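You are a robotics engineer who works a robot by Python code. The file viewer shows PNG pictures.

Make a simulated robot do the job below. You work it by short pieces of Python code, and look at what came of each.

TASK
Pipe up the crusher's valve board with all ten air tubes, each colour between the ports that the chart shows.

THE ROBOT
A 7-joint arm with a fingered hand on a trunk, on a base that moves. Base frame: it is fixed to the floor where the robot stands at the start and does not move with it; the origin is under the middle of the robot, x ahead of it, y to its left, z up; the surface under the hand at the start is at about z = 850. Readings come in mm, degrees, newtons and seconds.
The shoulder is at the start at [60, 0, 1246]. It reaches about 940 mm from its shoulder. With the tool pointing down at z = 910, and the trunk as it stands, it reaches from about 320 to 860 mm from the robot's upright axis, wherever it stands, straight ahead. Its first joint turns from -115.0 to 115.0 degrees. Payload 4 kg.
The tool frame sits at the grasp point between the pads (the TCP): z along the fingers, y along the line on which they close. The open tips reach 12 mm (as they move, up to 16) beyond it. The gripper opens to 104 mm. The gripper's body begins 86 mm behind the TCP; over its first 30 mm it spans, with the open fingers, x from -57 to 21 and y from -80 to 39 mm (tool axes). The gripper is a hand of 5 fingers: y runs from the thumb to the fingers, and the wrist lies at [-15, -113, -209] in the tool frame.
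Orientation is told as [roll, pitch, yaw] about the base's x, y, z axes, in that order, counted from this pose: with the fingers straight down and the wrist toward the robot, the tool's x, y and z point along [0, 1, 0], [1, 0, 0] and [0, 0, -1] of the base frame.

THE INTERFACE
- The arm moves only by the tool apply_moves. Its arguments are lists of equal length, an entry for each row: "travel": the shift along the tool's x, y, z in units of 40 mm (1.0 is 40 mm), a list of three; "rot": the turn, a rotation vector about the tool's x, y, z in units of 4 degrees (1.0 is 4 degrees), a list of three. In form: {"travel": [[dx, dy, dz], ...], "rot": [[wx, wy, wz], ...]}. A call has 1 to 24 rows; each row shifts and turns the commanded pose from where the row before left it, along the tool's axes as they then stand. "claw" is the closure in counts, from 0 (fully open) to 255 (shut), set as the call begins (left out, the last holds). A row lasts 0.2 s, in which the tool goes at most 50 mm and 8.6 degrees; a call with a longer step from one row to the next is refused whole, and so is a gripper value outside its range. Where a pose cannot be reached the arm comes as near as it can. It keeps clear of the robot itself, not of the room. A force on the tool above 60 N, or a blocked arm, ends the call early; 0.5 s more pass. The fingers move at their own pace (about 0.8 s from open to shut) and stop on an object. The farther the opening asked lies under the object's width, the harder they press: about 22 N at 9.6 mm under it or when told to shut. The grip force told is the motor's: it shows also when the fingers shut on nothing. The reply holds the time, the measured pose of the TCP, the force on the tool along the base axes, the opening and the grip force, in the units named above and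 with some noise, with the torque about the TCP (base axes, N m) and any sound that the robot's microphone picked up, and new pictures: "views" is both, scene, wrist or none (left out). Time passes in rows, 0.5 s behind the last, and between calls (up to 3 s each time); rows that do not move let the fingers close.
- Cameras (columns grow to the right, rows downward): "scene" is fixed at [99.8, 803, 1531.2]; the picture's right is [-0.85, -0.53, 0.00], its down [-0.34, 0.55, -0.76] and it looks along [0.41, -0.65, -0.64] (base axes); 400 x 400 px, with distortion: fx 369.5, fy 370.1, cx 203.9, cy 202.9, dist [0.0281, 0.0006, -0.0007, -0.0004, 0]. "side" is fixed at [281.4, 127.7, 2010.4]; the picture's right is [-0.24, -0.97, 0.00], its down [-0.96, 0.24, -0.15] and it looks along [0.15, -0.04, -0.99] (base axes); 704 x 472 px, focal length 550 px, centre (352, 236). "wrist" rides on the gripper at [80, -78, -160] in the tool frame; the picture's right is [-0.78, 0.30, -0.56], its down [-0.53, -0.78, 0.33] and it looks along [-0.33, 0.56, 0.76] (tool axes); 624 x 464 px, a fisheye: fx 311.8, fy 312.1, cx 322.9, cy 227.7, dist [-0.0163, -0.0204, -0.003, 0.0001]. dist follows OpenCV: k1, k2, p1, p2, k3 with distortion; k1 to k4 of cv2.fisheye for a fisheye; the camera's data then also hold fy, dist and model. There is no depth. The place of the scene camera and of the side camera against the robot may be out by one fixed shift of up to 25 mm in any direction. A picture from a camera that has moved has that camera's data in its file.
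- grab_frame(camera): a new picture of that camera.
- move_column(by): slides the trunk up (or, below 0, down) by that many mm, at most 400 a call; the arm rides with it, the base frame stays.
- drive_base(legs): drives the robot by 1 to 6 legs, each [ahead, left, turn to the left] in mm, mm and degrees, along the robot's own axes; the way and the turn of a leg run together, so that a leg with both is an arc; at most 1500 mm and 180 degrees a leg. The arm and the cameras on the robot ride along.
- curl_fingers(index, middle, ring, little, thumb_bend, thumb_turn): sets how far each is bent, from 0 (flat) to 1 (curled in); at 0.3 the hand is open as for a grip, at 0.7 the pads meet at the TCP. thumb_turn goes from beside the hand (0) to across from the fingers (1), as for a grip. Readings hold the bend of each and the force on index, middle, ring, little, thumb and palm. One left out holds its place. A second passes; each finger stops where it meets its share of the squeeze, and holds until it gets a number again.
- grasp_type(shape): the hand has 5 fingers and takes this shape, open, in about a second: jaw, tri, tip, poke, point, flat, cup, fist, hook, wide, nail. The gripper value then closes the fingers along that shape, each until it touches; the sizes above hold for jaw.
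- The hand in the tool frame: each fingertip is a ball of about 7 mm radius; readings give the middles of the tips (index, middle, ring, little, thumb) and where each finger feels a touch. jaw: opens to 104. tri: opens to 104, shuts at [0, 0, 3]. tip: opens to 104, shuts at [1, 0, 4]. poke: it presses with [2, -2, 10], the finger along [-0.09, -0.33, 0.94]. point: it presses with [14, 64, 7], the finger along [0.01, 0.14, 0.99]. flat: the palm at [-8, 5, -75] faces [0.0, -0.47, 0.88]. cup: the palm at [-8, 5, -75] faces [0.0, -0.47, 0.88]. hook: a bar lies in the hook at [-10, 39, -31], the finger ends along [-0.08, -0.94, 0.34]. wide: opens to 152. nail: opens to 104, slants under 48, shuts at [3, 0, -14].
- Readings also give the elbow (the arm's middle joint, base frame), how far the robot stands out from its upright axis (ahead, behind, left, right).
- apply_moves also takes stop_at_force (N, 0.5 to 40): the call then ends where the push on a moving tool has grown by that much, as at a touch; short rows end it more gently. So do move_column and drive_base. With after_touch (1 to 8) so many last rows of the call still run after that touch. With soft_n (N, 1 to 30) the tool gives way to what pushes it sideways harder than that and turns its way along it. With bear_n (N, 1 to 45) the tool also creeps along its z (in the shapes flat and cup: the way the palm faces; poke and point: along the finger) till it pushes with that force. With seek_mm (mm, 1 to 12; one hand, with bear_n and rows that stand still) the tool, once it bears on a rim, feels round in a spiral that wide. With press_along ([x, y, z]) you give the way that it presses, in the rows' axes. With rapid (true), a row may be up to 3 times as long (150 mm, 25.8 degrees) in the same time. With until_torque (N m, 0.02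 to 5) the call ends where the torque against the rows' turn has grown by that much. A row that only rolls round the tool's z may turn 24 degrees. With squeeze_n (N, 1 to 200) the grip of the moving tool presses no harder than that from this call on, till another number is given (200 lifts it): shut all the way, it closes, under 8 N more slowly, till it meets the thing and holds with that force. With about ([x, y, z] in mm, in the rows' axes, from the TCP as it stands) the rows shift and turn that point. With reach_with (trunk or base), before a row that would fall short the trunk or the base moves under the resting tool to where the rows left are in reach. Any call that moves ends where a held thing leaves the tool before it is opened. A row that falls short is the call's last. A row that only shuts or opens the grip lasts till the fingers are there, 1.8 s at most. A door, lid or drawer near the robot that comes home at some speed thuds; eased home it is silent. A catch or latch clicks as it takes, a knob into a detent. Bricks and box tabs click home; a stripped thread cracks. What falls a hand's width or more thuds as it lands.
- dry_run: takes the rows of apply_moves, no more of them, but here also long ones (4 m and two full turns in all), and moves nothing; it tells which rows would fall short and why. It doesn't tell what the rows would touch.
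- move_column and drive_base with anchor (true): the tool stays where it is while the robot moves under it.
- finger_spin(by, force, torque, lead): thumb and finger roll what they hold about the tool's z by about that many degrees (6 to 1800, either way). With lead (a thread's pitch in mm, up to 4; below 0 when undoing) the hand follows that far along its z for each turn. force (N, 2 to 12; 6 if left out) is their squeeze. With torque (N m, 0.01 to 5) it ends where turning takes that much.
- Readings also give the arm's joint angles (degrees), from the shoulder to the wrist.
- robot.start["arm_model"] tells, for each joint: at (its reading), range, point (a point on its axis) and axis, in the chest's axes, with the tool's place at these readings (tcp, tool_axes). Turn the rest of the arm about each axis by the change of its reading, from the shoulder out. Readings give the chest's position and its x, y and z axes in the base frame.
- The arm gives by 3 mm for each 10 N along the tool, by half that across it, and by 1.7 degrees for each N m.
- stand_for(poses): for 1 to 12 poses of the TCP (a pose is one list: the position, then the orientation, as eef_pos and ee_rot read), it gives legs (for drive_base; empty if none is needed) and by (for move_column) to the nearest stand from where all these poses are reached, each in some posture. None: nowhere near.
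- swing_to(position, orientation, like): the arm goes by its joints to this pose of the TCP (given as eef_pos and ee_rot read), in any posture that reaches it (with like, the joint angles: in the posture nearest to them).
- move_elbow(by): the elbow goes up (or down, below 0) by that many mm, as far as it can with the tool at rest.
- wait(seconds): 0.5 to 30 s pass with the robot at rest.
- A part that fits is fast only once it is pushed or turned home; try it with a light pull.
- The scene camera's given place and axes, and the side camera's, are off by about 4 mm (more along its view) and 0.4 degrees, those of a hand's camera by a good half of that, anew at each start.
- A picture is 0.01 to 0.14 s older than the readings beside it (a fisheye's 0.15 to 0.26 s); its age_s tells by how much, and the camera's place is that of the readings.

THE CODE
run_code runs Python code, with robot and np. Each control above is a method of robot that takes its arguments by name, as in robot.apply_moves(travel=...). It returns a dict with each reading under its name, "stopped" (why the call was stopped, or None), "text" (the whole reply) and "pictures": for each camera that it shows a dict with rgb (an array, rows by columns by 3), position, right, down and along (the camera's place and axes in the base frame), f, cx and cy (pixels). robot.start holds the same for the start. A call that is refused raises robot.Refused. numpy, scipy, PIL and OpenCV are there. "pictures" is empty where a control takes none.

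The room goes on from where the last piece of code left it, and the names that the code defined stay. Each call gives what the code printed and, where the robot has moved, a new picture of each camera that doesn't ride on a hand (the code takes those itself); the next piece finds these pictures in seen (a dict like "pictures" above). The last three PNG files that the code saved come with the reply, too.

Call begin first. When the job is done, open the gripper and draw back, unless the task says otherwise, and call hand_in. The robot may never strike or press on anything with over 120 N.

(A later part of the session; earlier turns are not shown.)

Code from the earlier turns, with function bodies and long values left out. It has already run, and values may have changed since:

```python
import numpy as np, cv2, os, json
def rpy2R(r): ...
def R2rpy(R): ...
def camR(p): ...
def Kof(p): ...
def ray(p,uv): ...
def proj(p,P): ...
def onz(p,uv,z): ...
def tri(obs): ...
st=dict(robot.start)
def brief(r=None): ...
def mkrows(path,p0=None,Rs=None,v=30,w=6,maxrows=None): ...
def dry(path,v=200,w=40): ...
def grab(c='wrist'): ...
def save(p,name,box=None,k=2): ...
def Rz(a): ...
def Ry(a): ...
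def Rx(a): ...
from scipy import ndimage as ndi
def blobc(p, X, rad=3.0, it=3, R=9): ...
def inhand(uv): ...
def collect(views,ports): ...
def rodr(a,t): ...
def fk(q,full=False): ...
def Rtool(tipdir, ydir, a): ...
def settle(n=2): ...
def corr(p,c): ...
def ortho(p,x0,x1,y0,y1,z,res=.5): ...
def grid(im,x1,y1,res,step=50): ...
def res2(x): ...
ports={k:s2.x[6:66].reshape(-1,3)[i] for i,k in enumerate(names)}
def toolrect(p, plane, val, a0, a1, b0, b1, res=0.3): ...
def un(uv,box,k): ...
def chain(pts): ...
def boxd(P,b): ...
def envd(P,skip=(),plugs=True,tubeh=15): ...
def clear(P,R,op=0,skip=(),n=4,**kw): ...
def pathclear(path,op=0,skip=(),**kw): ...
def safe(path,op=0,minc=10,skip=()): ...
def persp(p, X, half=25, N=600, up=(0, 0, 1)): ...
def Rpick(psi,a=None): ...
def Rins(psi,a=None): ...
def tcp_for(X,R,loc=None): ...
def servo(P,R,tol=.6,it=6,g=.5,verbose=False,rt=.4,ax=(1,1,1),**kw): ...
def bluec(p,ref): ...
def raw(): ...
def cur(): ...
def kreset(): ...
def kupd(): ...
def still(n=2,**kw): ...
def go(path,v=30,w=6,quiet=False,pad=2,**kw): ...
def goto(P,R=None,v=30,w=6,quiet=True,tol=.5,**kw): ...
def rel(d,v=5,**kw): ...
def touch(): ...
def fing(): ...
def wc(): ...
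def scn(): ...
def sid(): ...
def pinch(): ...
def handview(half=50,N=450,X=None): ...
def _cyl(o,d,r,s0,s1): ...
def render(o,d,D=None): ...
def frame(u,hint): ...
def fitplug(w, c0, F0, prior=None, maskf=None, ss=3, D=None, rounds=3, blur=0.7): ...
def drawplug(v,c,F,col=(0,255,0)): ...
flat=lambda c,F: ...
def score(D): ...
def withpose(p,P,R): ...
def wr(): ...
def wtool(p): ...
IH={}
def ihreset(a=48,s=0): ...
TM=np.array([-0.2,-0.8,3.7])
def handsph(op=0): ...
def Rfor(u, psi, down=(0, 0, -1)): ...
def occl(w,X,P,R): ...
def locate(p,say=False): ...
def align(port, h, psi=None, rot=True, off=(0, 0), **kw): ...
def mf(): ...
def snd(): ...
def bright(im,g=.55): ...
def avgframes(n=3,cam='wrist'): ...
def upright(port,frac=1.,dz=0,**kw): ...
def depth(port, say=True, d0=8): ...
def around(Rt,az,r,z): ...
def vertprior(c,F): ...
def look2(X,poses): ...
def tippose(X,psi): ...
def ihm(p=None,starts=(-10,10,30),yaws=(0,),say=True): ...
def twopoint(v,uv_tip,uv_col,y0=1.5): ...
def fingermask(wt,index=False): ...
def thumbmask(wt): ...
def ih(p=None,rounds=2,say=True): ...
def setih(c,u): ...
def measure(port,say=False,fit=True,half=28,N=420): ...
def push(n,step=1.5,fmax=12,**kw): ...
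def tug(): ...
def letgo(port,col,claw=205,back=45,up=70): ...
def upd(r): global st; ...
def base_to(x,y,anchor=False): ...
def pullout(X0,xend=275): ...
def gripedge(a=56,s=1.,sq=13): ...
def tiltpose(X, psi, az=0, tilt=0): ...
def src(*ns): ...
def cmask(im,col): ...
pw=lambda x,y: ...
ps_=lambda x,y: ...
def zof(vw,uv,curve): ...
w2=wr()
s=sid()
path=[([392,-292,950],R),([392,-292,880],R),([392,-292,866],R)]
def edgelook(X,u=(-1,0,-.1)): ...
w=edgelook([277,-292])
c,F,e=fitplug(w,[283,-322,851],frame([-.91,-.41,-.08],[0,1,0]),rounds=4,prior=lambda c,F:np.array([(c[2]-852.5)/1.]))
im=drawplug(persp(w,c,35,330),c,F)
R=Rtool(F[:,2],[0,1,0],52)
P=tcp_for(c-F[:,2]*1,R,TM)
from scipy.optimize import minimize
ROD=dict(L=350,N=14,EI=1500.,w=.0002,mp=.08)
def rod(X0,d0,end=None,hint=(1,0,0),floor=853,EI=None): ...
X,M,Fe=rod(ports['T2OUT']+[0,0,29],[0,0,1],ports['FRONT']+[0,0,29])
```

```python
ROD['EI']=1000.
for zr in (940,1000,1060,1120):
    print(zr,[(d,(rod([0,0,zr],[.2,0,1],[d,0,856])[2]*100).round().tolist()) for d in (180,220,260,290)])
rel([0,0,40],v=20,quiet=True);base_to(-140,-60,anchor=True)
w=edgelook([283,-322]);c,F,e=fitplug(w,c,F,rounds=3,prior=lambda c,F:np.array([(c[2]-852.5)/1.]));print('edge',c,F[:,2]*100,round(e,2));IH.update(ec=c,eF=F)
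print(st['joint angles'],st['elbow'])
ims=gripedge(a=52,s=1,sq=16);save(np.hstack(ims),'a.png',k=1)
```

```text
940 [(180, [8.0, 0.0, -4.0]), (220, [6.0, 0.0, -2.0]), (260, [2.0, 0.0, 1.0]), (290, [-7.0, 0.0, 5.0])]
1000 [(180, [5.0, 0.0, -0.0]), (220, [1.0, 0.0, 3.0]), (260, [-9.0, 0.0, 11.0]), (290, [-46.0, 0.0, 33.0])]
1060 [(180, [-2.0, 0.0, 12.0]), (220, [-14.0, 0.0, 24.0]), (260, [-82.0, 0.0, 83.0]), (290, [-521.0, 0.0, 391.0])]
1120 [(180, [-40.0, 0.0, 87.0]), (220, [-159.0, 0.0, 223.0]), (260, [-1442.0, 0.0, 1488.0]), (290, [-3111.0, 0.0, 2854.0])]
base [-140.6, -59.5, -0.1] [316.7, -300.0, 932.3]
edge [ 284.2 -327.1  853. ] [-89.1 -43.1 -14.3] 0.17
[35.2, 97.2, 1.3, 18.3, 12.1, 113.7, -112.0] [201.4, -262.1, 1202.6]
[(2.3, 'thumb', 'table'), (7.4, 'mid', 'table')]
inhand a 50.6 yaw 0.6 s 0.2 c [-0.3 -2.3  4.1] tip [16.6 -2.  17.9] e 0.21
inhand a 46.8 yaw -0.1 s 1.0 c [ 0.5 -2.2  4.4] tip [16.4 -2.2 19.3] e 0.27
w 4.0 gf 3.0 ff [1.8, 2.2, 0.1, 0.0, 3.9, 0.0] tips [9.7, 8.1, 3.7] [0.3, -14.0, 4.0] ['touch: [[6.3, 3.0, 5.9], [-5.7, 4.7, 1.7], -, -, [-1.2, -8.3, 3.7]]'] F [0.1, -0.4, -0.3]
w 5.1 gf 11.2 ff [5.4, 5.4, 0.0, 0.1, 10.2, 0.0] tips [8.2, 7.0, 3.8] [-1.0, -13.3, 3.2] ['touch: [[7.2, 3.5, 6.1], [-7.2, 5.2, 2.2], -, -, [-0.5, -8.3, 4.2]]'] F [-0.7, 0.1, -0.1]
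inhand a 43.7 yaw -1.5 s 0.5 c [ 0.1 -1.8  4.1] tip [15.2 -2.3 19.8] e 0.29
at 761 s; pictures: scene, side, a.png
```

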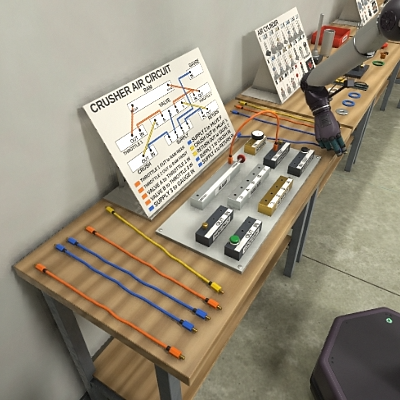

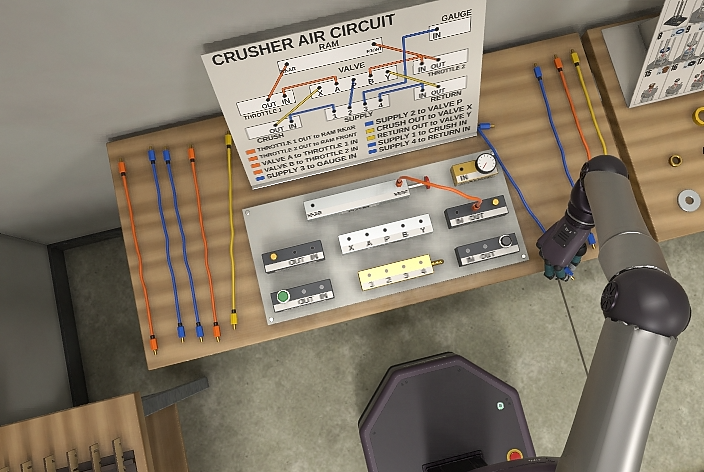

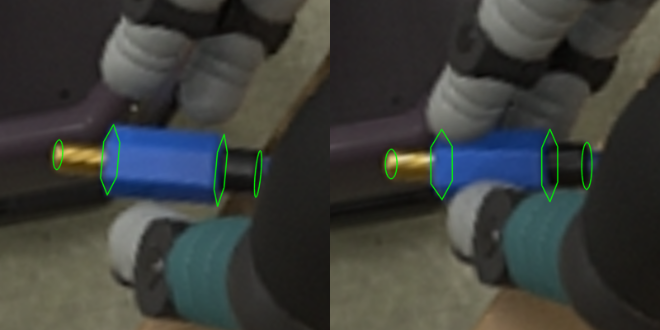

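```python
def tdir(az,el): return np.array([np.cos(np.radians(el))*np.cos(np.radians(az)),np.cos(np.radians(el))*np.sin(np.radians(az)),np.sin(np.radians(el))])
def plugpose(Xc,az,el):
    R=Rfor(IH['u'],az+90,-tdir(az,el));return (np.array(Xc,float)-R@IH['c'],R)
def natural(z,el,fh=0.):
    d=tdir(0,el);lo,hi=60,345
    for i in range(7):
        m=(lo+hi)/2;X,M,Fe=rod(np.array([0,0,z])+d*18,d,[m,0,856])
        if Fe[0]>-fh: lo=m
        else: hi=m
    return round(m),round(float(M[1])),[round(float(np.interp(m-q,X[:,0],X[:,2]))) for q in (30,60,100)]
for z,el in [(980,0),(1040,0),(1070,0),(1070,30),(1040,45),(1040,70),(1000,70),(950,80)]: print(z,el,natural(z,el),natural(z,el,.08))
path=[plugpose([245,-338,900],22,5),plugpose([160,-325,980],10,0),plugpose([125,-300,1040],4,0)]
print(safe(path,minc=0))
```

```text
980 0 (343, 5, [868, 881, 900]) (343, 5, [868, 881, 900])
1040 0 (307, 7, [883, 910, 945]) (312, 11, [878, 899, 929])
1070 0 (285, 10, [888, 921, 965]) (285, 10, [888, 921, 965])
1070 30 (236, 15, [931, 992, 1046]) (254, 20, [904, 951, 1009])
1040 45 (240, 16, [929, 987, 1036]) (263, 22, [900, 943, 996])
1040 70 (191, 22, [980, 1040, 1078]) (227, 28, [915, 971, 1032])
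1000 70 (236, 19, [924, 977, 1025]) (263, 25, [896, 935, 983])
950 80 (254, 17, [905, 947, 988]) (280, 23, [886, 915, 951])
True
at 761 s; pictures: scene, side
```

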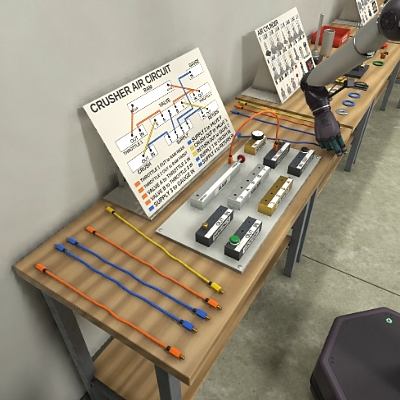

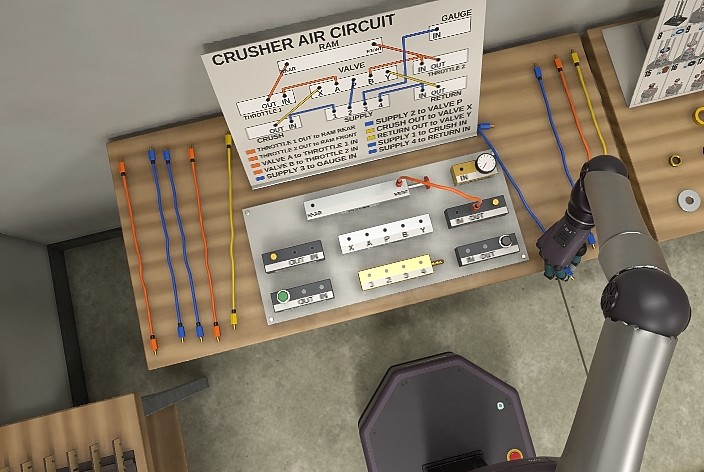

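```python
go(path,v=12,w=3,quiet=True);fing();im=ih()
def top(x0=150,x1=720,y0=-400,y1=100,z=856,res=1.): return grid(ortho(sid(),x0,x1,y0,y1,z,res),x1,y1,res)
t_=top();save(np.hstack([t_,cv2.resize(im,(t_.shape[0],)*2)]),'a.png',k=1);print(st['joint angles'],st['elbow'])
```

```text
w 4.1 gf 11.1 ff [1.9, 9.2, 0.0, 0.0, 9.4, 0.0] tips [8.8, 2.0, 2.1] [-1.3, -11.0, 3.3] ['touch: [[3.1, 3.0, 8.4], [-8.5, 6.5, 3.5], -, -, [-2.5, -5.2, 3.0]]'] F [-0.1, 0.0, 0.6]
inhand a 28.8 yaw 5.6 s -2.3 c [-1.2 -4.1  2. ] tip [ 9.2 -2.  21.1] e 0.80
[37.2, 54.4, -7.9, 86.5, 5.1, 95.9, -123.8] [147.9, -229.8, 1445.0]
at 768 s; pictures: scene, side, a.png
```

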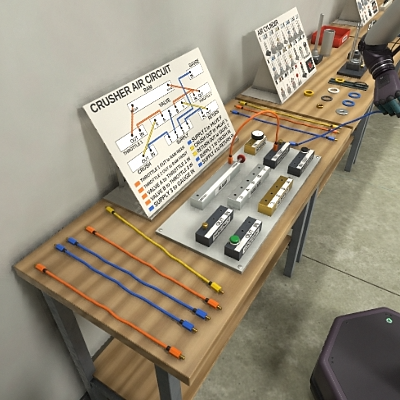

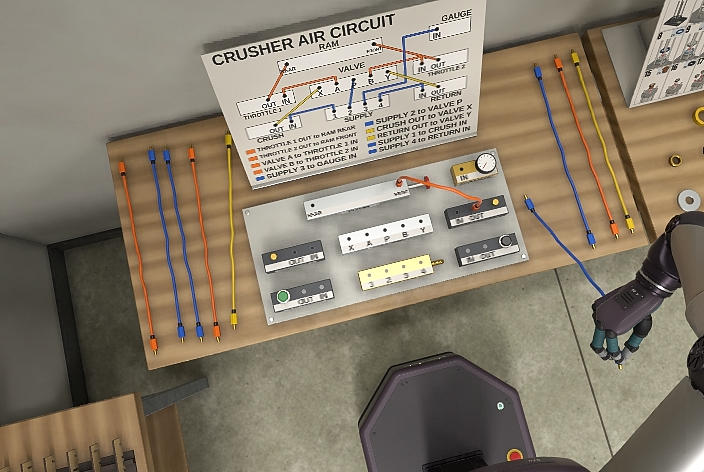

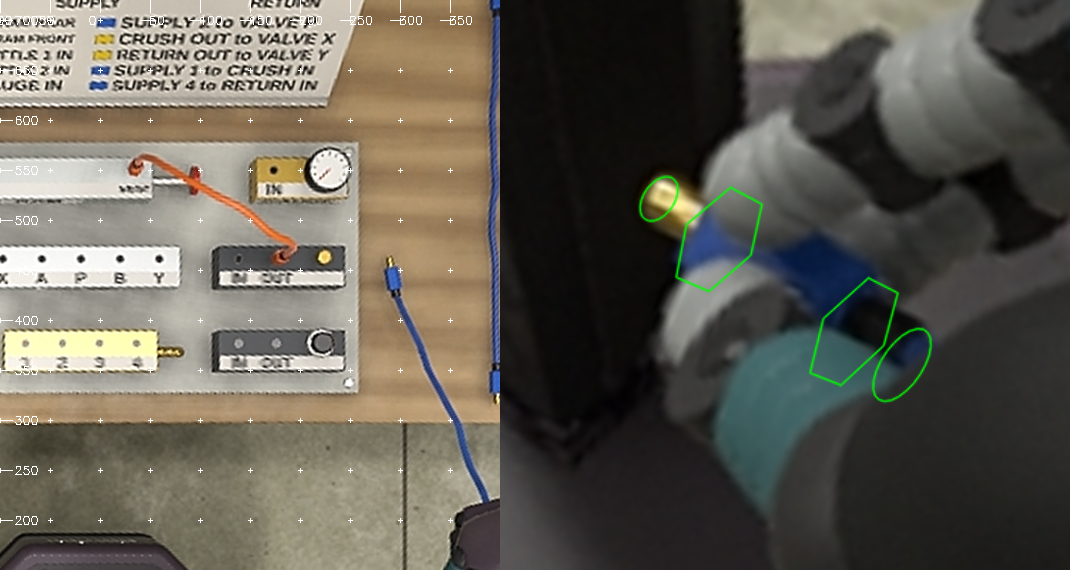

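```python
print(st['bend'],st['fingertips'])
path=[plugpose([190,-305,965],4,8),plugpose([270,-305,900],2,10),plugpose([283,-305,864],2,12)]
print(safe(path,minc=3));go(path,v=15,w=3,quiet=True);fing();im=ih()
print(st['bend'],st['fingertips'])
t_=top();save(np.hstack([t_,cv2.resize(im,(t_.shape[0],)*2)]),'a.png',k=1)
```

```text
[0.72, 0.68, 1.0, 1.0, 0.68, 1.0] [[8.8, 2.0, 2.1], [-9.1, 9.6, 4.3], [-25.4, -4.8, -66.0], [-36.5, -5.4, -70.5], [-1.3, -11.0, 3.3]]
NOT OK (2.9, 'curl', 'table', [283.0, -301.0, 866.0]) every row is in reach
fingertips at the last pose, as now bent (base frame): [[276.0, -299.0, 869.0], [286.0, -291.0, 856.0], [350.0, -296.0, 890.0], [361.0, -296.0, 883.0], [284.0, -311.0, 864.0]]
False
w 3.5 gf 10.7 ff [0.8, 9.5, 0.0, 0.0, 9.7, 0.0] tips [8.1, 2.4, 3.1] [-1.3, -11.0, 3.3] ['touch: [[3.2, 3.5, 7.9], [-8.1, 5.8, 3.1], -, -, [-2.5, -5.5, 2.8]]'] F [-0.1, 0.3, -0.1]
inhand a 29.4 yaw 8.2 s -4.4 c [-1.7 -5.3  0.2] tip [ 8.9 -2.2 19. ] e 0.68
[0.71, 0.68, 1.0, 1.0, 0.68, 1.0] [[8.1, 2.4, 3.1], [-9.1, 9.6, 4.3], [-25.4, -4.8, -66.0], [-36.5, -5.4, -70.5], [-1.3, -11.0, 3.3]]
at 774 s; pictures: scene, side, a.png
```

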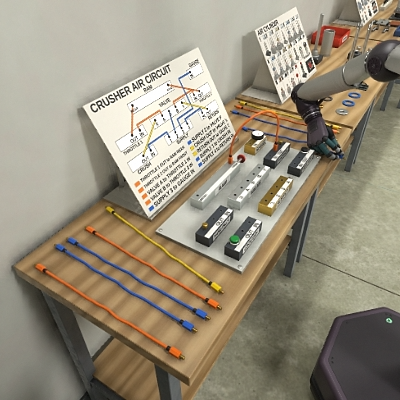

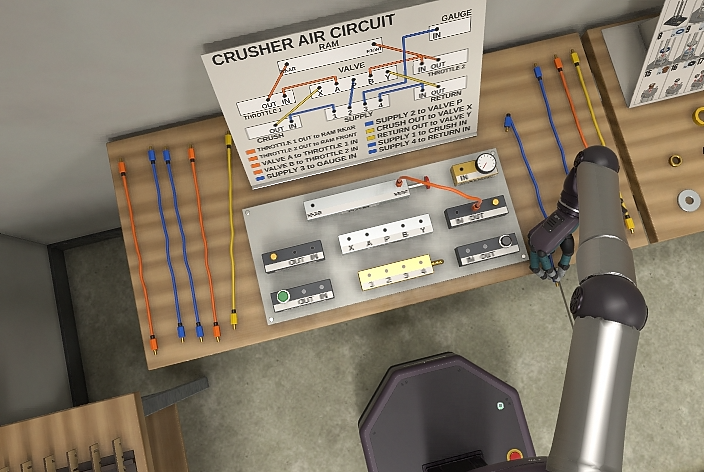

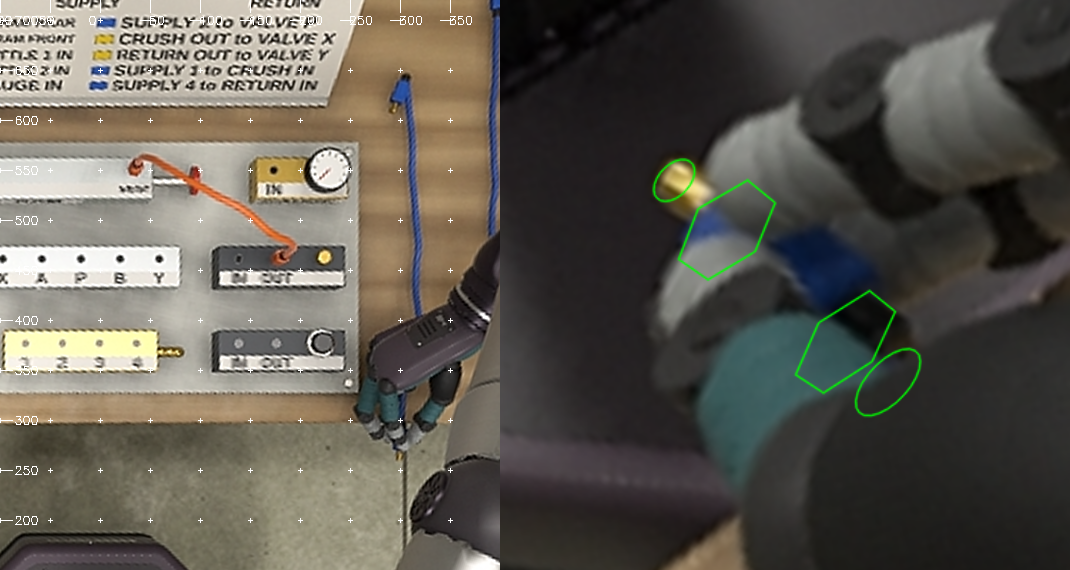

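```python
rel([0,0,-5],v=2,quiet=True,stop_at_force=3);still(4,claw=205);IH['held']=False;rel([0,0,25],v=10,quiet=True)
w=edgelook([280,-303]);c,F,e=fitplug(w,[280,-303,852],frame([-1,0,-.1],[0,1,0]),rounds=4,prior=lambda c,F:np.array([(c[2]-852)/1.]));print('edge',c,F[:,2]*100,round(e,2));IH.update(ec=c,eF=F)
save(drawplug(persp(w,c,35,330),c,F),'a.png',k=1)
def curl(**kw):
    r=upd(robot.curl_fingers(**kw));return r
def f3(): print('bend',[st['bend'][i] for i in (0,1,4)],'ff',[st['finger forces'][i] for i in (0,1,4)],'tips',[st['fingertips'][i] for i in (0,1,4)],touch(),'F',st['contact_force'])
```

```text
edge [ 281.2 -303.8  849.9] [-96.   10.4 -26.1] 0.34
at 781 s; pictures: scene, side, a.png
```

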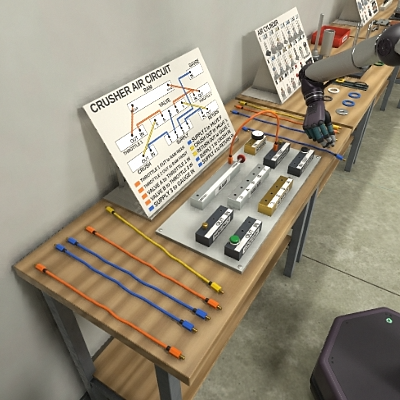

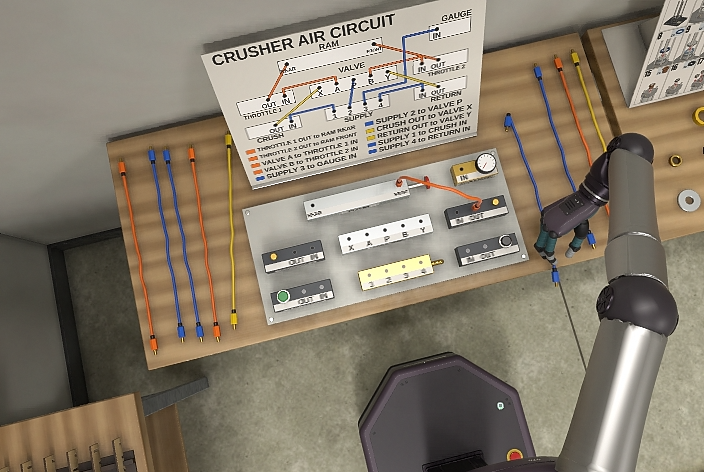

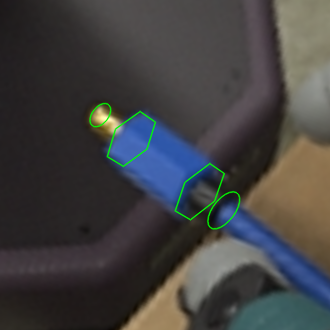

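```python
c,F,e=fitplug(w,c+[1,0,2],frame([-1,.05,-.12],[0,1,0]),rounds=4,prior=lambda c,F:np.array([(c[2]-852)/1.]));print('edge',c,F[:,2]*100,round(e,2))
a=50;R=Rtool(F[:,2],[0,1,0],a);P=tcp_for(c,R,TM);print(clear(P,R,op=8,n=2))
goto(P+[-8,0,25],R,v=15);w2=wr();c2,F2,e2=fitplug(w2,c,F,rounds=2,prior=lambda c,F:np.array([(c[2]-852)/1.]));print(c2,F2[:,2]*100,e2)
goto(P+[-3,0,0],R,v=5);goto(P,R,v=2,tol=.4)
ihreset(a,0);ims=[ih()];print('world',cur()[0]+cur()[1]@IH['c'])
still(2,squeeze_n=200);f3()
curl(index=.68,middle=.68,thumb_bend=.64);f3();still(1);ims.append(ih())
save(np.hstack(ims),'a.png',k=1)
```

```text
edge [ 281.8 -304.7  851.2] [-96.   10.8 -26. ] 0.28
[(-1.1, 'mid', 'table'), (11.9, 'thumb', 'table')]
[ 280.7 -301.7  849.7] [-92.   14.7 -36.3] 0.5038948140474088
inhand a 47.0 yaw 1.2 s -0.4 c [-0.6 -1.   3.5] tip [15.3 -0.6 18.4] e 0.15
world [ 281.8 -305.1  851.3]
bend [0.62, 0.62, 0.62] ff [0.1, 0.6, 0.1] tips [[8.7, 17.0, 3.7], [-7.7, 17.6, 4.3], [-0.4, -18.1, 2.6]] ['touch: [-, [-14.6, 25.0, -0.1], -, -, -]'] F [-0.6, 0.2, 0.4]
bend [0.68, 0.65, 0.64] ff [0.1, 4.9, 0.0] tips [[6.2, 9.7, 3.5], [-11.1, 13.4, 4.8], [0.3, -16.5, 2.8]] ['touch: [-, [-15.6, 21.4, -0.2], -, -, -]'] F [-2.6, 1.5, 4.3]
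inhand a 44.7 yaw 0.3 s -1.0 c [-0.8 -1.9  3. ] tip [14.5 -1.8 18.5] e 0.24
at 787 s; pictures: scene, side, a.png
```

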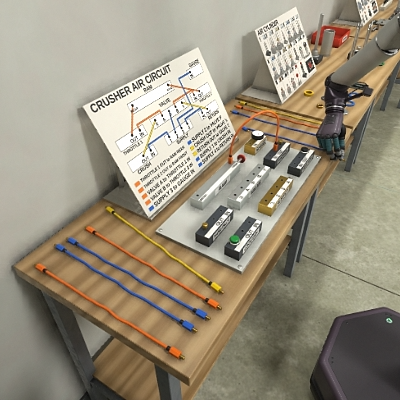

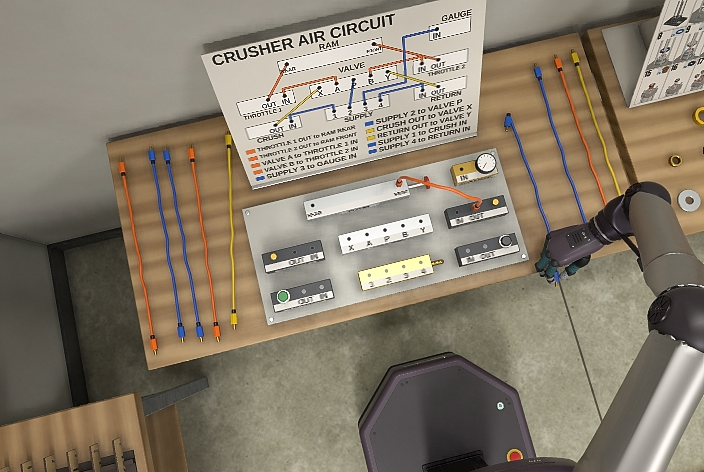

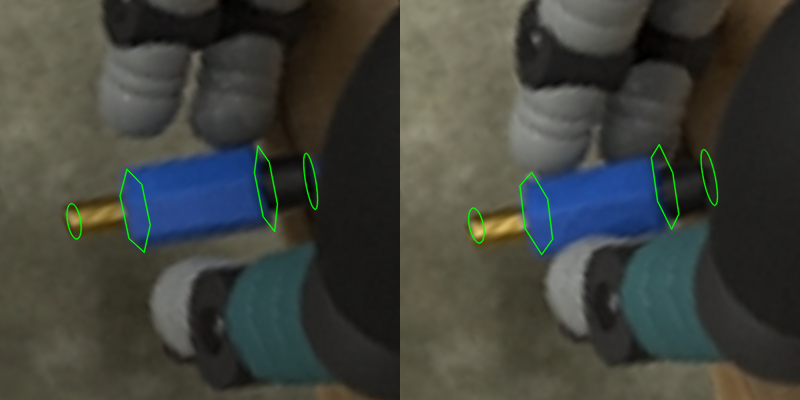

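```python
still(4,claw=215,squeeze_n=3);f3();rel([-1.5,0,1.],v=1,quiet=True)
still(8,claw=255,squeeze_n=3);f3();IH['held']=True;ih()
rel([-4,0,10],v=4,quiet=True);f3();ims=[ih()]
for cl in (248,251,254):
    still(5,claw=cl,squeeze_n=200);print(cl,st['gripper_width'],st['gripper_force']);f3();im=ih()
ims.append(im);save(np.hstack(ims),'a.png',k=1)
```

```text
bend [0.63, 0.63, 0.64] ff [0.1, 0.7, 0.1] tips [[8.9, 15.3, 4.0], [-9.0, 15.8, 4.3], [0.3, -16.5, 2.8]] ['touch: [-, [-15.7, 25.1, -0.4], -, -, -]'] F [-0.2, 0.3, 0.2]
bend [0.7, 0.67, 0.69] ff [1.1, 3.2, 3.7] tips [[7.3, 7.1, 4.4], [-9.9, 9.6, 4.5], [1.7, -11.3, 4.3]] ['touch: [[6.4, 1.5, 7.5], [-7.3, 5.0, 4.1], -, -, [-0.7, -6.7, 4.9]]'] F [0.1, 0.5, -0.1]
inhand a 40.5 yaw 3.5 s -1.7 c [-1.2 -3.4  2.6] tip [12.9 -2.  19.1] e 0.43
bend [0.69, 0.67, 0.69] ff [0.9, 3.4, 3.8] tips [[7.3, 7.1, 4.4], [-7.8, 9.9, 5.7], [-0.2, -12.1, 4.0]] ['touch: [[5.5, 2.6, 6.5], [-7.3, 5.5, 4.1], -, -, [-0.6, -5.7, 5.4]]'] F [0.4, 0.1, 0.5]
inhand a 40.0 yaw 3.6 s -1.7 c [-1.2 -3.6  2.6] tip [12.8 -2.3 19.3] e 0.38
248 4.1 0.1
bend [0.69, 0.66, 0.67] ff [0.1, 0.8, 0.8] tips [[8.8, 6.5, 4.0], [-7.6, 10.8, 4.5], [0.1, -12.5, 2.6]] ['touch: [-, [-6.8, 5.5, 4.8], -, -, [-1.1, -6.3, 3.6]]'] F [-0.4, 0.1, -1.5]
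inhand a 48.9 yaw 8.2 s -1.3 c [-0.9 -4.5  3.4] tip [15.4 -1.3 17.5] e 0.24
!! 796.5 [-0.3, 0.2, -0.7] stopped in row 5: the held thing left the tool; the commanded pose is now the measured one
251 0.0 21.6
bend [0.71, 0.73, 0.71] ff [0.0, 0.1, 0.1] tips [[6.2, 4.1, 3.4], [-11.8, -1.1, 0.6], [-1.6, -2.6, 1.6]] [] F [-0.3, 0.2, -0.7]
inhand a 11.7 yaw 9.6 s -1.4 c [ -0.3 -11.5   4.2] tip [ 4.  -7.8 25.2] e 0.27
254 0.0 21.8
bend [0.73, 0.76, 0.79] ff [0.1, 0.0, 0.1] tips [[3.9, -2.8, 0.9], [-9.8, -9.0, -3.9], [-3.1, 8.8, -3.5]] [] F [-0.6, -0.2, -0.1]
inhand a 5.9 yaw -10.6 s 3.4 c [-2.  -2.8  7. ] tip [ 0.2 -6.8 28.3] e 0.65
at 798 s; pictures: scene, side, a.png
```

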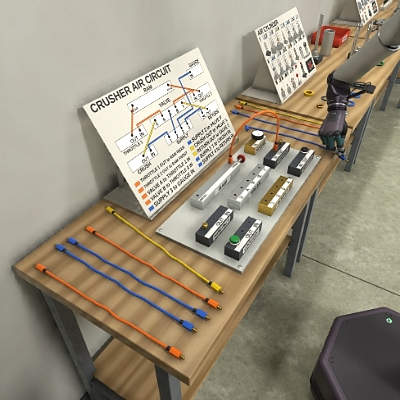

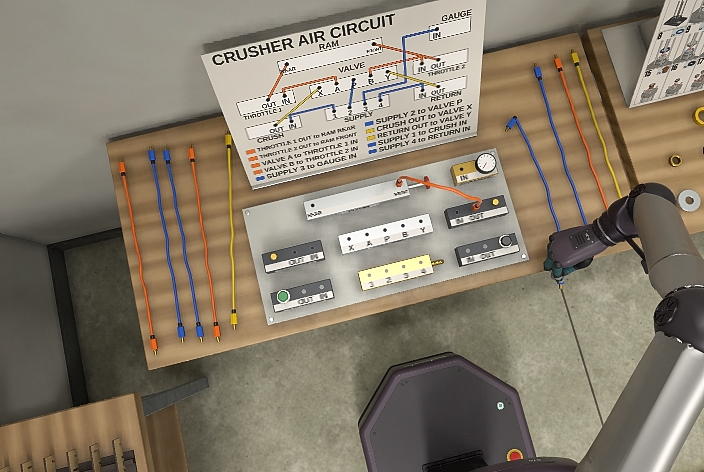

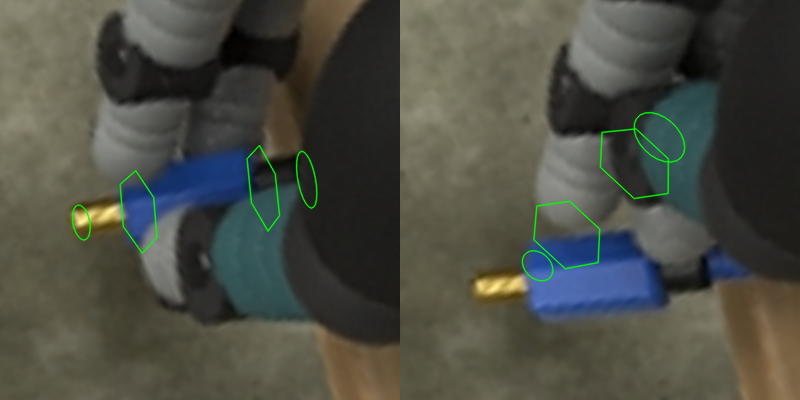

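```python
IH['held']=False
rel([0,0,12],v=4,quiet=True);still(4,claw=205,squeeze_n=3);rel([0,0,15],v=10,quiet=True)
def edge(X,u=(-1,0,-.12)):
    w=edgelook(X);best=None
    for dy in (0,-5,5):
        c,F,e=fitplug(w,[X[0],X[1]+dy,852],frame(u,[0,1,0]),rounds=3,prior=lambda c,F:np.array([(c[2]-852)/1.,(F[2,2]+.14)/.06]))
        if best is None or e<best[2]: best=(c,F,e)
        if e<.2: break
    c,F,e=best;print('edge',c,F[:,2]*100,round(e,2));IH.update(ec=c,eF=F,ee=e);return drawplug(persp(w,c,35,330),c,F)
save(edge([277,-306]),'a.png',k=1)
for b in (.62,.66,.69):
    curl(index=b,middle=b,thumb_bend=b);f3()
curl(index=.62,middle=.62,thumb_bend=.62);f3()
```

```text
edge [ 279.8 -303.1  852.6] [-98.4   9.  -15.2] 0.21
bend [0.74, 0.76, 0.74] ff [0.1, 0.1, 0.0] tips [[6.7, -0.7, -2.7], [-9.3, -6.6, -8.9], [0.1, 10.0, -7.6]] [] F [-0.2, -0.6, -0.4]
bend [0.74, 0.76, 0.74] ff [0.0, 0.1, 0.0] tips [[6.7, -0.7, -2.7], [-10.1, -7.0, -8.0], [0.1, 10.0, -7.6]] [] F [0.4, -0.8, 0.5]
bend [0.74, 0.76, 0.75] ff [0.0, 0.0, 0.1] tips [[7.4, -2.3, -2.4], [-10.1, -7.0, -8.0], [0.3, 9.3, -5.7]] [] F [-0.1, -0.6, 0.1]
bend [0.74, 0.76, 0.74] ff [0.1, 0.0, 0.1] tips [[7.4, -2.3, -2.4], [-10.1, -7.0, -8.0], [-0.4, 10.4, -6.5]] [] F [-0.3, 0.5, 0.7]
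at 815 s; pictures: scene, side, a.png
```

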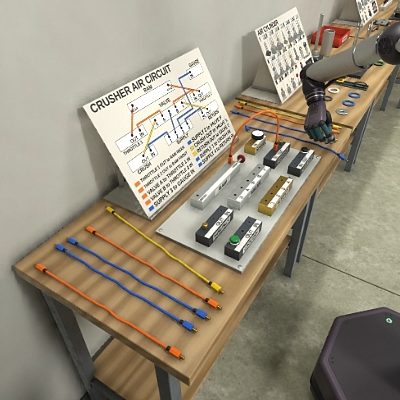

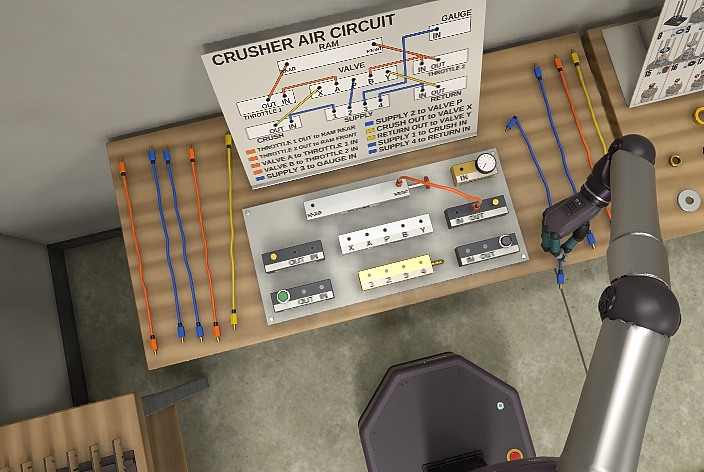

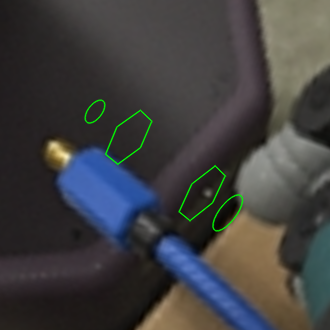

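```python
rel([0,0,25],v=10,quiet=True)
still(6,claw=150,squeeze_n=200);f3()
if st['fingertips'][4][1]>-15:
    curl(thumb_bend=.3,index=.5,middle=.5);f3()
save(wr(),'w.png',(200,140,460,400),2)
```

```text
bend [0.73, 0.75, 0.8] ff [0.0, 0.0, 0.0] tips [[7.3, 1.1, -2.6], [-9.7, -0.1, -8.2], [0.3, 9.2, -7.7]] [] F [0.0, 0.9, -0.3]
bend [0.74, 0.75, 0.78] ff [0.0, 0.1, 0.0] tips [[5.0, 0.1, -2.8], [-9.7, -0.1, -8.2], [-1.2, 7.7, -6.6]] [] F [0.4, 0.7, -0.2]
at 824 s; pictures: scene, side, w.png
```

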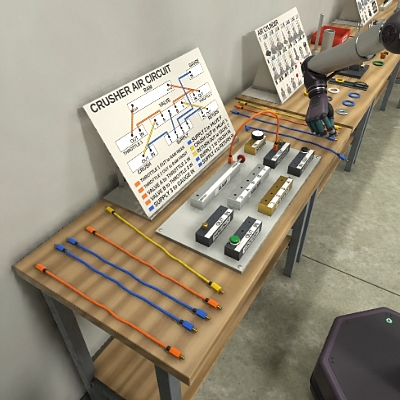

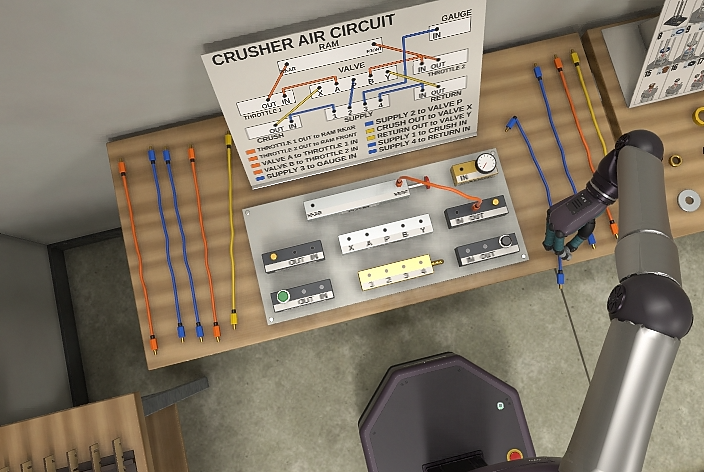

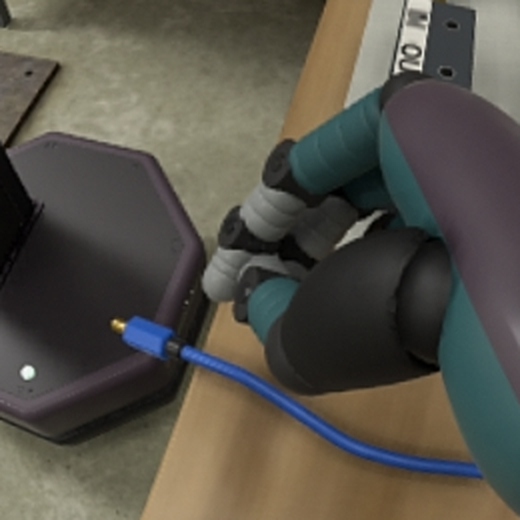

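```python
curl(middle=.95,index=.74,thumb_bend=.74);f3()
curl(index=.3);f3()
curl(thumb_bend=.3);f3()
if st['fingertips'][4][1]<-25 and st['fingertips'][0][1]>25:
    curl(middle=.3);f3()
```

```text
bend [0.74, 0.76, 0.78] ff [0.0, 0.1, 0.0] tips [[6.0, -1.0, -0.5], [-10.1, -2.3, -9.2], [-0.7, 9.1, -3.5]] [] F [0.0, 0.2, 0.3]
bend [0.72, 0.76, 0.79] ff [0.1, 0.0, 0.0] tips [[5.8, 1.8, -0.4], [-10.1, -2.3, -9.2], [-0.7, 9.1, -3.5]] [] F [-0.2, 0.4, -0.6]
bend [0.73, 0.77, 0.77] ff [0.0, 0.0, 0.1] tips [[4.7, -1.0, 0.6], [-10.0, -7.2, -10.6], [-1.7, 4.9, -2.4]] [] F [-0.6, 0.2, -0.3]
at 827 s; pictures: scene, side
```

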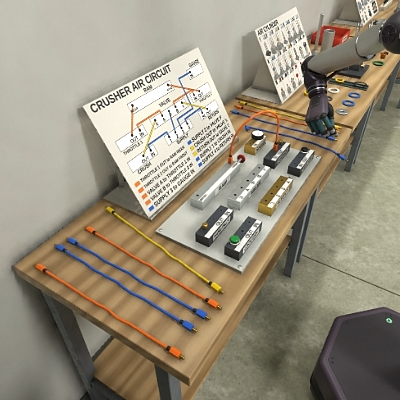

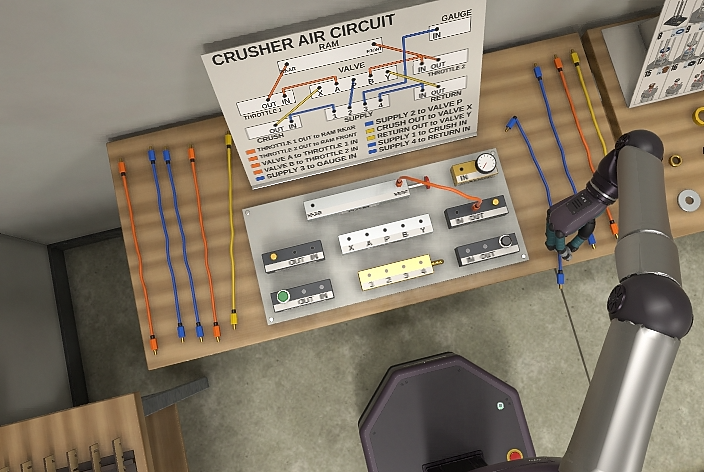

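```python
rel([0,0,80],v=20,quiet=True)
def freed(): return st['fingertips'][4][1]<-14 and st['fingertips'][0][1]>12
curl(index=0,middle=1,thumb_bend=0);f3()
if not freed():
    curl(index=0,middle=1,thumb_bend=0);f3()
if not freed():
    upd(robot.grasp_type(shape='wide'));f3()
if not freed():
    upd(robot.grasp_type(shape='flat'));f3()
w=wr();save(w,'w.png',(240,170,420,350),4)
```

```text
bend [0.73, 0.78, 0.77] ff [0.0, 0.0, 0.0] tips [[5.3, -2.1, 0.2], [-9.3, -9.2, -8.7], [-2.6, 2.4, -2.5]] [] F [0.5, -0.3, 0.2]
bend [0.74, 0.78, 0.78] ff [0.1, 0.0, 0.1] tips [[5.5, -2.6, 0.7], [-9.6, -10.9, -9.6], [-2.0, 1.0, -3.5]] [] F [0.9, 0.0, -0.1]
bend [0.15, 0.17, 0.02] ff [0.1, 0.0, 0.0] tips [[6.1, 80.5, -12.7], [-11.8, 80.5, -11.1], [-0.1, -81.2, -11.5]] [] F [1.5, -0.2, -0.6]
at 831 s; pictures: scene, side, w.png
```

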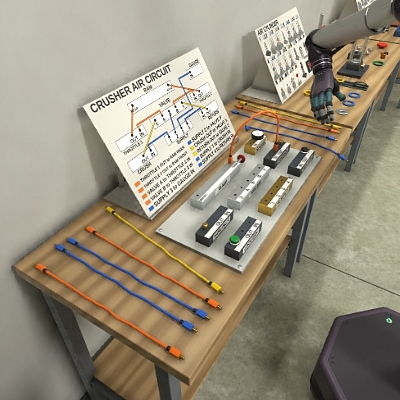

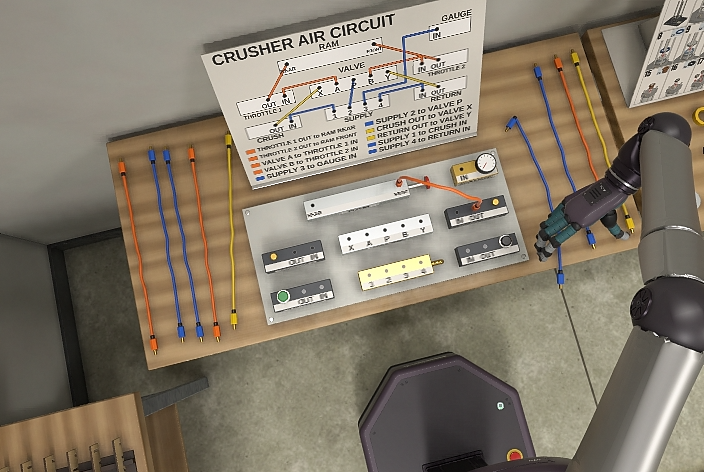

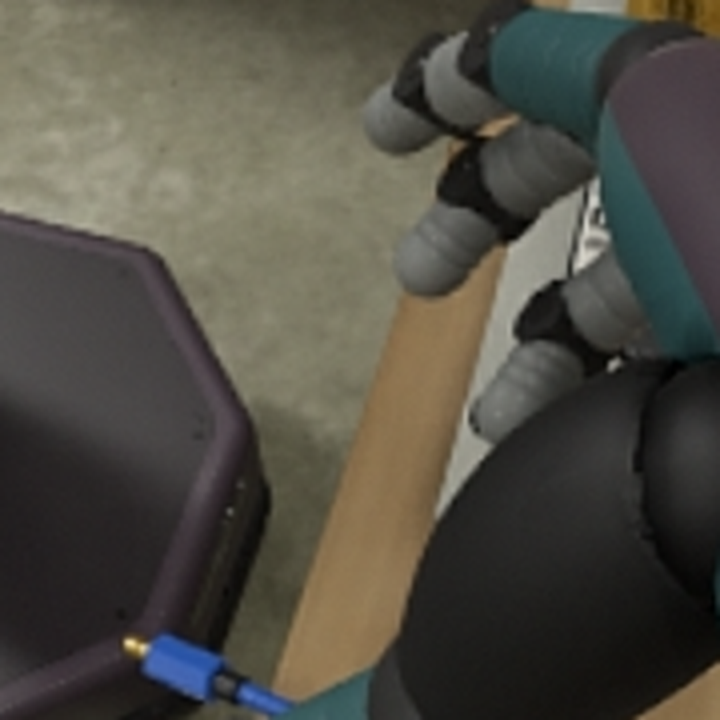

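```python
upd(robot.grasp_type(shape='tri'));still(5,claw=205,squeeze_n=12)
def tipsavg(n=3):
    T=[]
    for i in range(n): still(1);T.append(st['fingertips'])
    return np.mean(T,0)[[0,1,4]].round(1).tolist()
print('tri205',tipsavg())
for b in (.62,.66,.68):
    curl(index=b,middle=b,thumb_bend=b);print(b,tipsavg(),st['bend'])
curl(index=.71,middle=.71,thumb_bend=.62);print(.71,tipsavg(),st['bend'])
curl(index=.62,middle=.62,thumb_bend=.62);print(.62,tipsavg(),st['bend'])
def plugblob(w,X,col,half=40):
    v=persp(w,X,half,240);m=cmask(v['rgb'],col);k=int(240/(2*half)*8.5)
    m=cv2.morphologyEx(m.astype(np.uint8),cv2.MORPH_OPEN,cv2.getStructuringElement(cv2.MORPH_ELLIPSE,(k,k)))
    l,n=ndi.label(m)
    if n==0: return None
    cs_=np.array(ndi.center_of_mass(m,l,range(1,n+1)))[:,::-1];i=np.argmin(np.linalg.norm(cs_-119.5,axis=1))
    return ray(v,cs_[i])[0]
def edge(X,col,u=(-1,0,-.12)):
    w=edgelook(X);d=plugblob(w,[X[0],X[1],852],col);X0=w['position']+d*(852-w['position'][2])/d[2]
    c,F,e=fitplug(w,X0,frame(u,[0,1,0]),rounds=4,prior=lambda c,F:np.array([(c[2]-852)/1.,(F[2,2]+.14)/.06]))
    print('blob',X0,'edge',c,F[:,2]*100,round(e,2));IH.update(ec=c,eF=F,ee=e);return drawplug(persp(w,c,35,330),c,F)
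save(edge([277,-312],'b'),'a.png',k=1)
```

```text
tri205 [[8.4, 17.7, 3.3], [-9.5, 17.3, 4.5], [-0.2, -17.9, 3.1]]
0.62 [[6.4, 16.9, 3.7], [-11.5, 17.2, 4.3], [0.0, -19.3, 3.0]] [0.62, 0.62, 0.95, 0.96, 0.61, 1.0]
0.66 [[6.8, 12.3, 3.1], [-10.6, 13.5, 4.4], [0.1, -14.4, 2.7]] [0.66, 0.66, 0.95, 0.96, 0.65, 1.0]
0.68 [[5.9, 9.7, 4.0], [-11.8, 10.2, 4.3], [0.5, -11.1, 3.5]] [0.68, 0.68, 0.95, 0.96, 0.67, 1.0]
0.71 [[5.7, 4.6, 3.0], [-11.4, 4.6, 1.7], [-0.6, -18.1, 2.8]] [0.71, 0.71, 0.95, 0.96, 0.62, 1.0]
0.62 [[5.7, 18.1, 4.0], [-10.6, 17.7, 4.2], [-0.6, -18.1, 2.8]] [0.62, 0.62, 0.95, 0.96, 0.62, 1.0]
blob [ 273.6 -317.1  852. ] edge [ 275.1 -316.5  848.8] [-93.   17.6 -32.2] 0.32
at 847 s; pictures: scene, side, a.png
```

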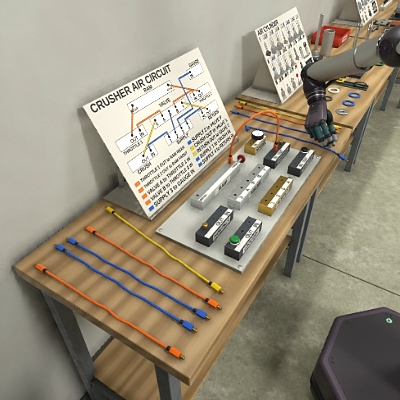

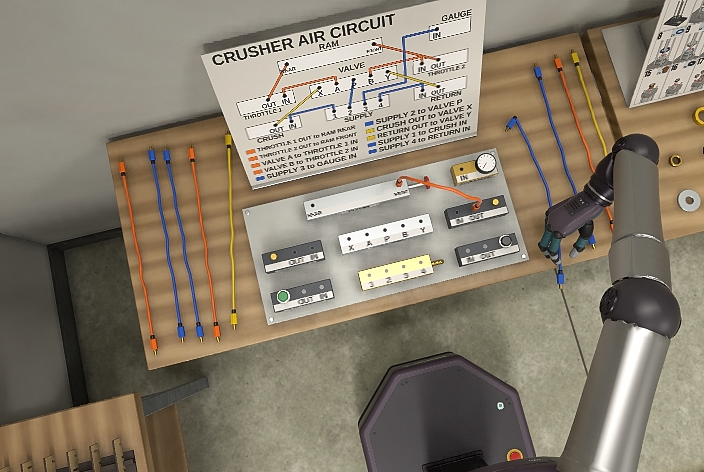

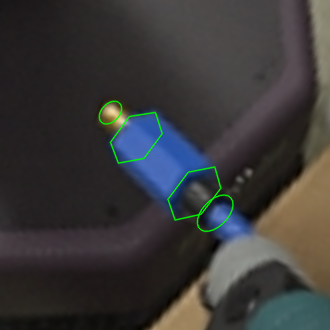

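```python
def sidelook(c,F,w1):
    R=rpy2R([15,-42,90])
    if R[1,2]<0: R=rpy2R([15,42,90])
    P=c+[-5,-42,42];path=[(P+[0,0,12],R),(P,R)]
    if not safe(path,op=10,minc=6): return
    go(path,quiet=True);goto(P,R);w2=wr()
    d1=c-w1['position'];d1/=np.linalg.norm(d1)
    pr=lambda c_,F_:np.r_[np.cross(c_-c,d1)/1.,np.cross(F_[:,2],F[:,2])@d1/.02]
    c2,F2,e=fitplug(w2,c,F,prior=pr,rounds=3);X,er=tri([(w1,proj(w1,c)[0]),(w2,proj(w2,c2)[0])])
    print('side',c2,F2[:,2]*100,round(e,2),'tri',X,np.round(er,1));IH.update(ec=X,eF=F2);return drawplug(persp(w2,c2,35,330),c2,F2)
w1=wr();ims=[sidelook(IH['ec'],IH['eF'],w1)]
TC=np.array([-1.8,-1.,3.4])
c,F=IH['ec'],IH['eF'];a=50;R=Rtool(F[:,2],[0,1,0],a);P=tcp_for(c,R,TC);print(clear(P,R,op=8,n=2))
goto(P+[-8,0,35],R,v=15);goto(P+[-3,0,0],R,v=5);goto(P,R,v=2,tol=.4)
PM=TC.copy();ihreset(a,0);ims.append(cv2.resize(ih(),(330,330)));f3()
save(np.hstack(ims),'a.png',k=1)
```

```text
NOT OK (30.1, 'mid', 'table', [312.0, -323.0, 894.0]) would fall short: row 1, 2, 3 (row 1: joint 6 at its end (1 is at the shoulder); short by 8.0 mm and 7.0 degrees; no clear posture reaches the last pose from here; it does with the base 71.0 mm ahead and -71.0 to the left; it does with the tool turned by [-29.0, -5.0, 6.0] degrees about the base axes; with reach_with the robot looks for a place from which the rows are in reach)
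fingertips at the last pose, as now bent (base frame): [[264.0, -344.0, 901.0], [281.0, -341.0, 896.0], [310.0, -396.0, 919.0], [322.0, -398.0, 922.0], [271.0, -370.0, 876.0]]
[(4.4, 'mid', 'table'), (17.5, 'curl', 'table')]
inhand a 43.9 yaw 2.8 s 2.3 c [-0.7 -0.3  5.5] tip [14.4  0.7 21.2] e 0.28
bend [0.62, 0.62, 0.62] ff [0.1, 0.0, 0.0] tips [[9.0, 16.9, 4.3], [-8.9, 16.7, 3.6], [-0.6, -18.1, 2.8]] [] F [-0.4, 0.3, -0.5]
Traceback (most recent call last):
  File "code119", line 16, in <module>
    save(np.hstack(ims),'a.png',k=1)
         ~~~~~~~~~^^^^^
ValueError: all the input arrays must have same number of dimensions, but the array at index 0 has 1 dimension(s) and the array at index 1 has 3 dimension(s)
at 853 s; pictures: scene, side
```

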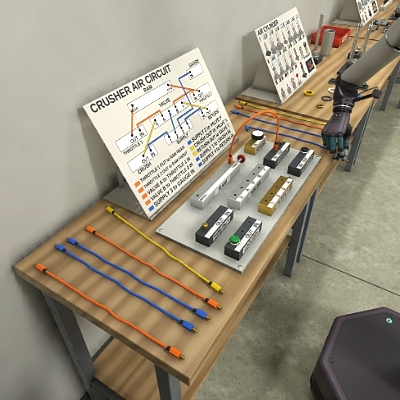

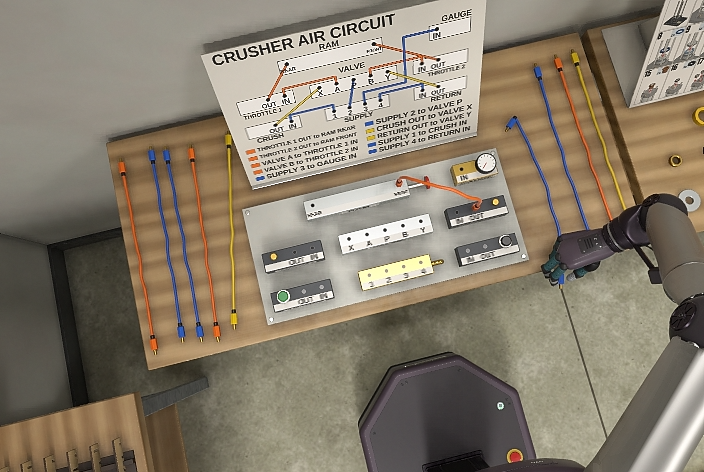

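```python
ims=[]
for bi,bm,bt in [(.66,.66,.66),(.68,.685,.675),(.69,.695,.69),(.70,.705,.70)]:
    curl(index=bi,middle=bm,thumb_bend=bt);f3();ims.append(ih())
save(np.hstack(ims),'a.png',k=.8)
```

```text
bend [0.66, 0.66, 0.65] ff [0.0, 0.1, 0.0] tips [[5.9, 11.9, 3.6], [-10.6, 13.5, 4.3], [0.7, -14.6, 2.9]] [] F [0.0, 0.1, -0.5]
inhand a 44.4 yaw 2.0 s 1.9 c [-0.7 -2.1  4.9] tip [14.6 -1.4 20.5] e 0.31
bend [0.67, 0.69, 0.68] ff [0.8, 2.7, 2.8] tips [[6.4, 9.9, 3.8], [-11.2, 9.9, 2.9], [0.3, -12.3, 3.6]] ['touch: [[3.8, 5.2, 7.5], [-9.1, 5.3, 2.3], -, -, [-2.0, -5.7, 3.9]]'] F [0.9, -0.3, -0.3]
inhand a 41.7 yaw 12.4 s 1.2 c [-0.7 -3.1  4.6] tip [13.5  1.6 20.5] e 0.32
bend [0.68, 0.66, 0.7] ff [1.7, 4.5, 6.3] tips [[6.5, 8.7, 5.2], [-10.2, 10.8, 5.6], [0.5, -9.6, 3.8]] ['touch: [[3.7, 4.4, 6.6], [-8.1, 6.6, 3.5], -, -, [-2.4, -5.5, 6.2]]'] F [0.4, -0.4, -1.1]
inhand a 42.1 yaw 11.6 s 1.2 c [-0.6 -3.3  4.7] tip [13.7  1.1 20.5] e 0.65
bend [0.68, 0.67, 0.7] ff [0.5, 5.5, 5.1] tips [[6.2, 8.8, 3.4], [-11.9, 10.4, 3.7], [-1.0, -11.4, 3.8]] ['touch: [[5.2, 4.9, 8.1], [-10.0, 4.3, 4.1], -, -, [-3.4, -4.9, 5.1]]'] F [-0.3, -0.3, -0.5]
inhand a 40.0 yaw 9.9 s -0.3 c [-1.8 -3.3  3.6] tip [12.1  0.4 20. ] e 0.39
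at 858 s; pictures: scene, side, a.png
```

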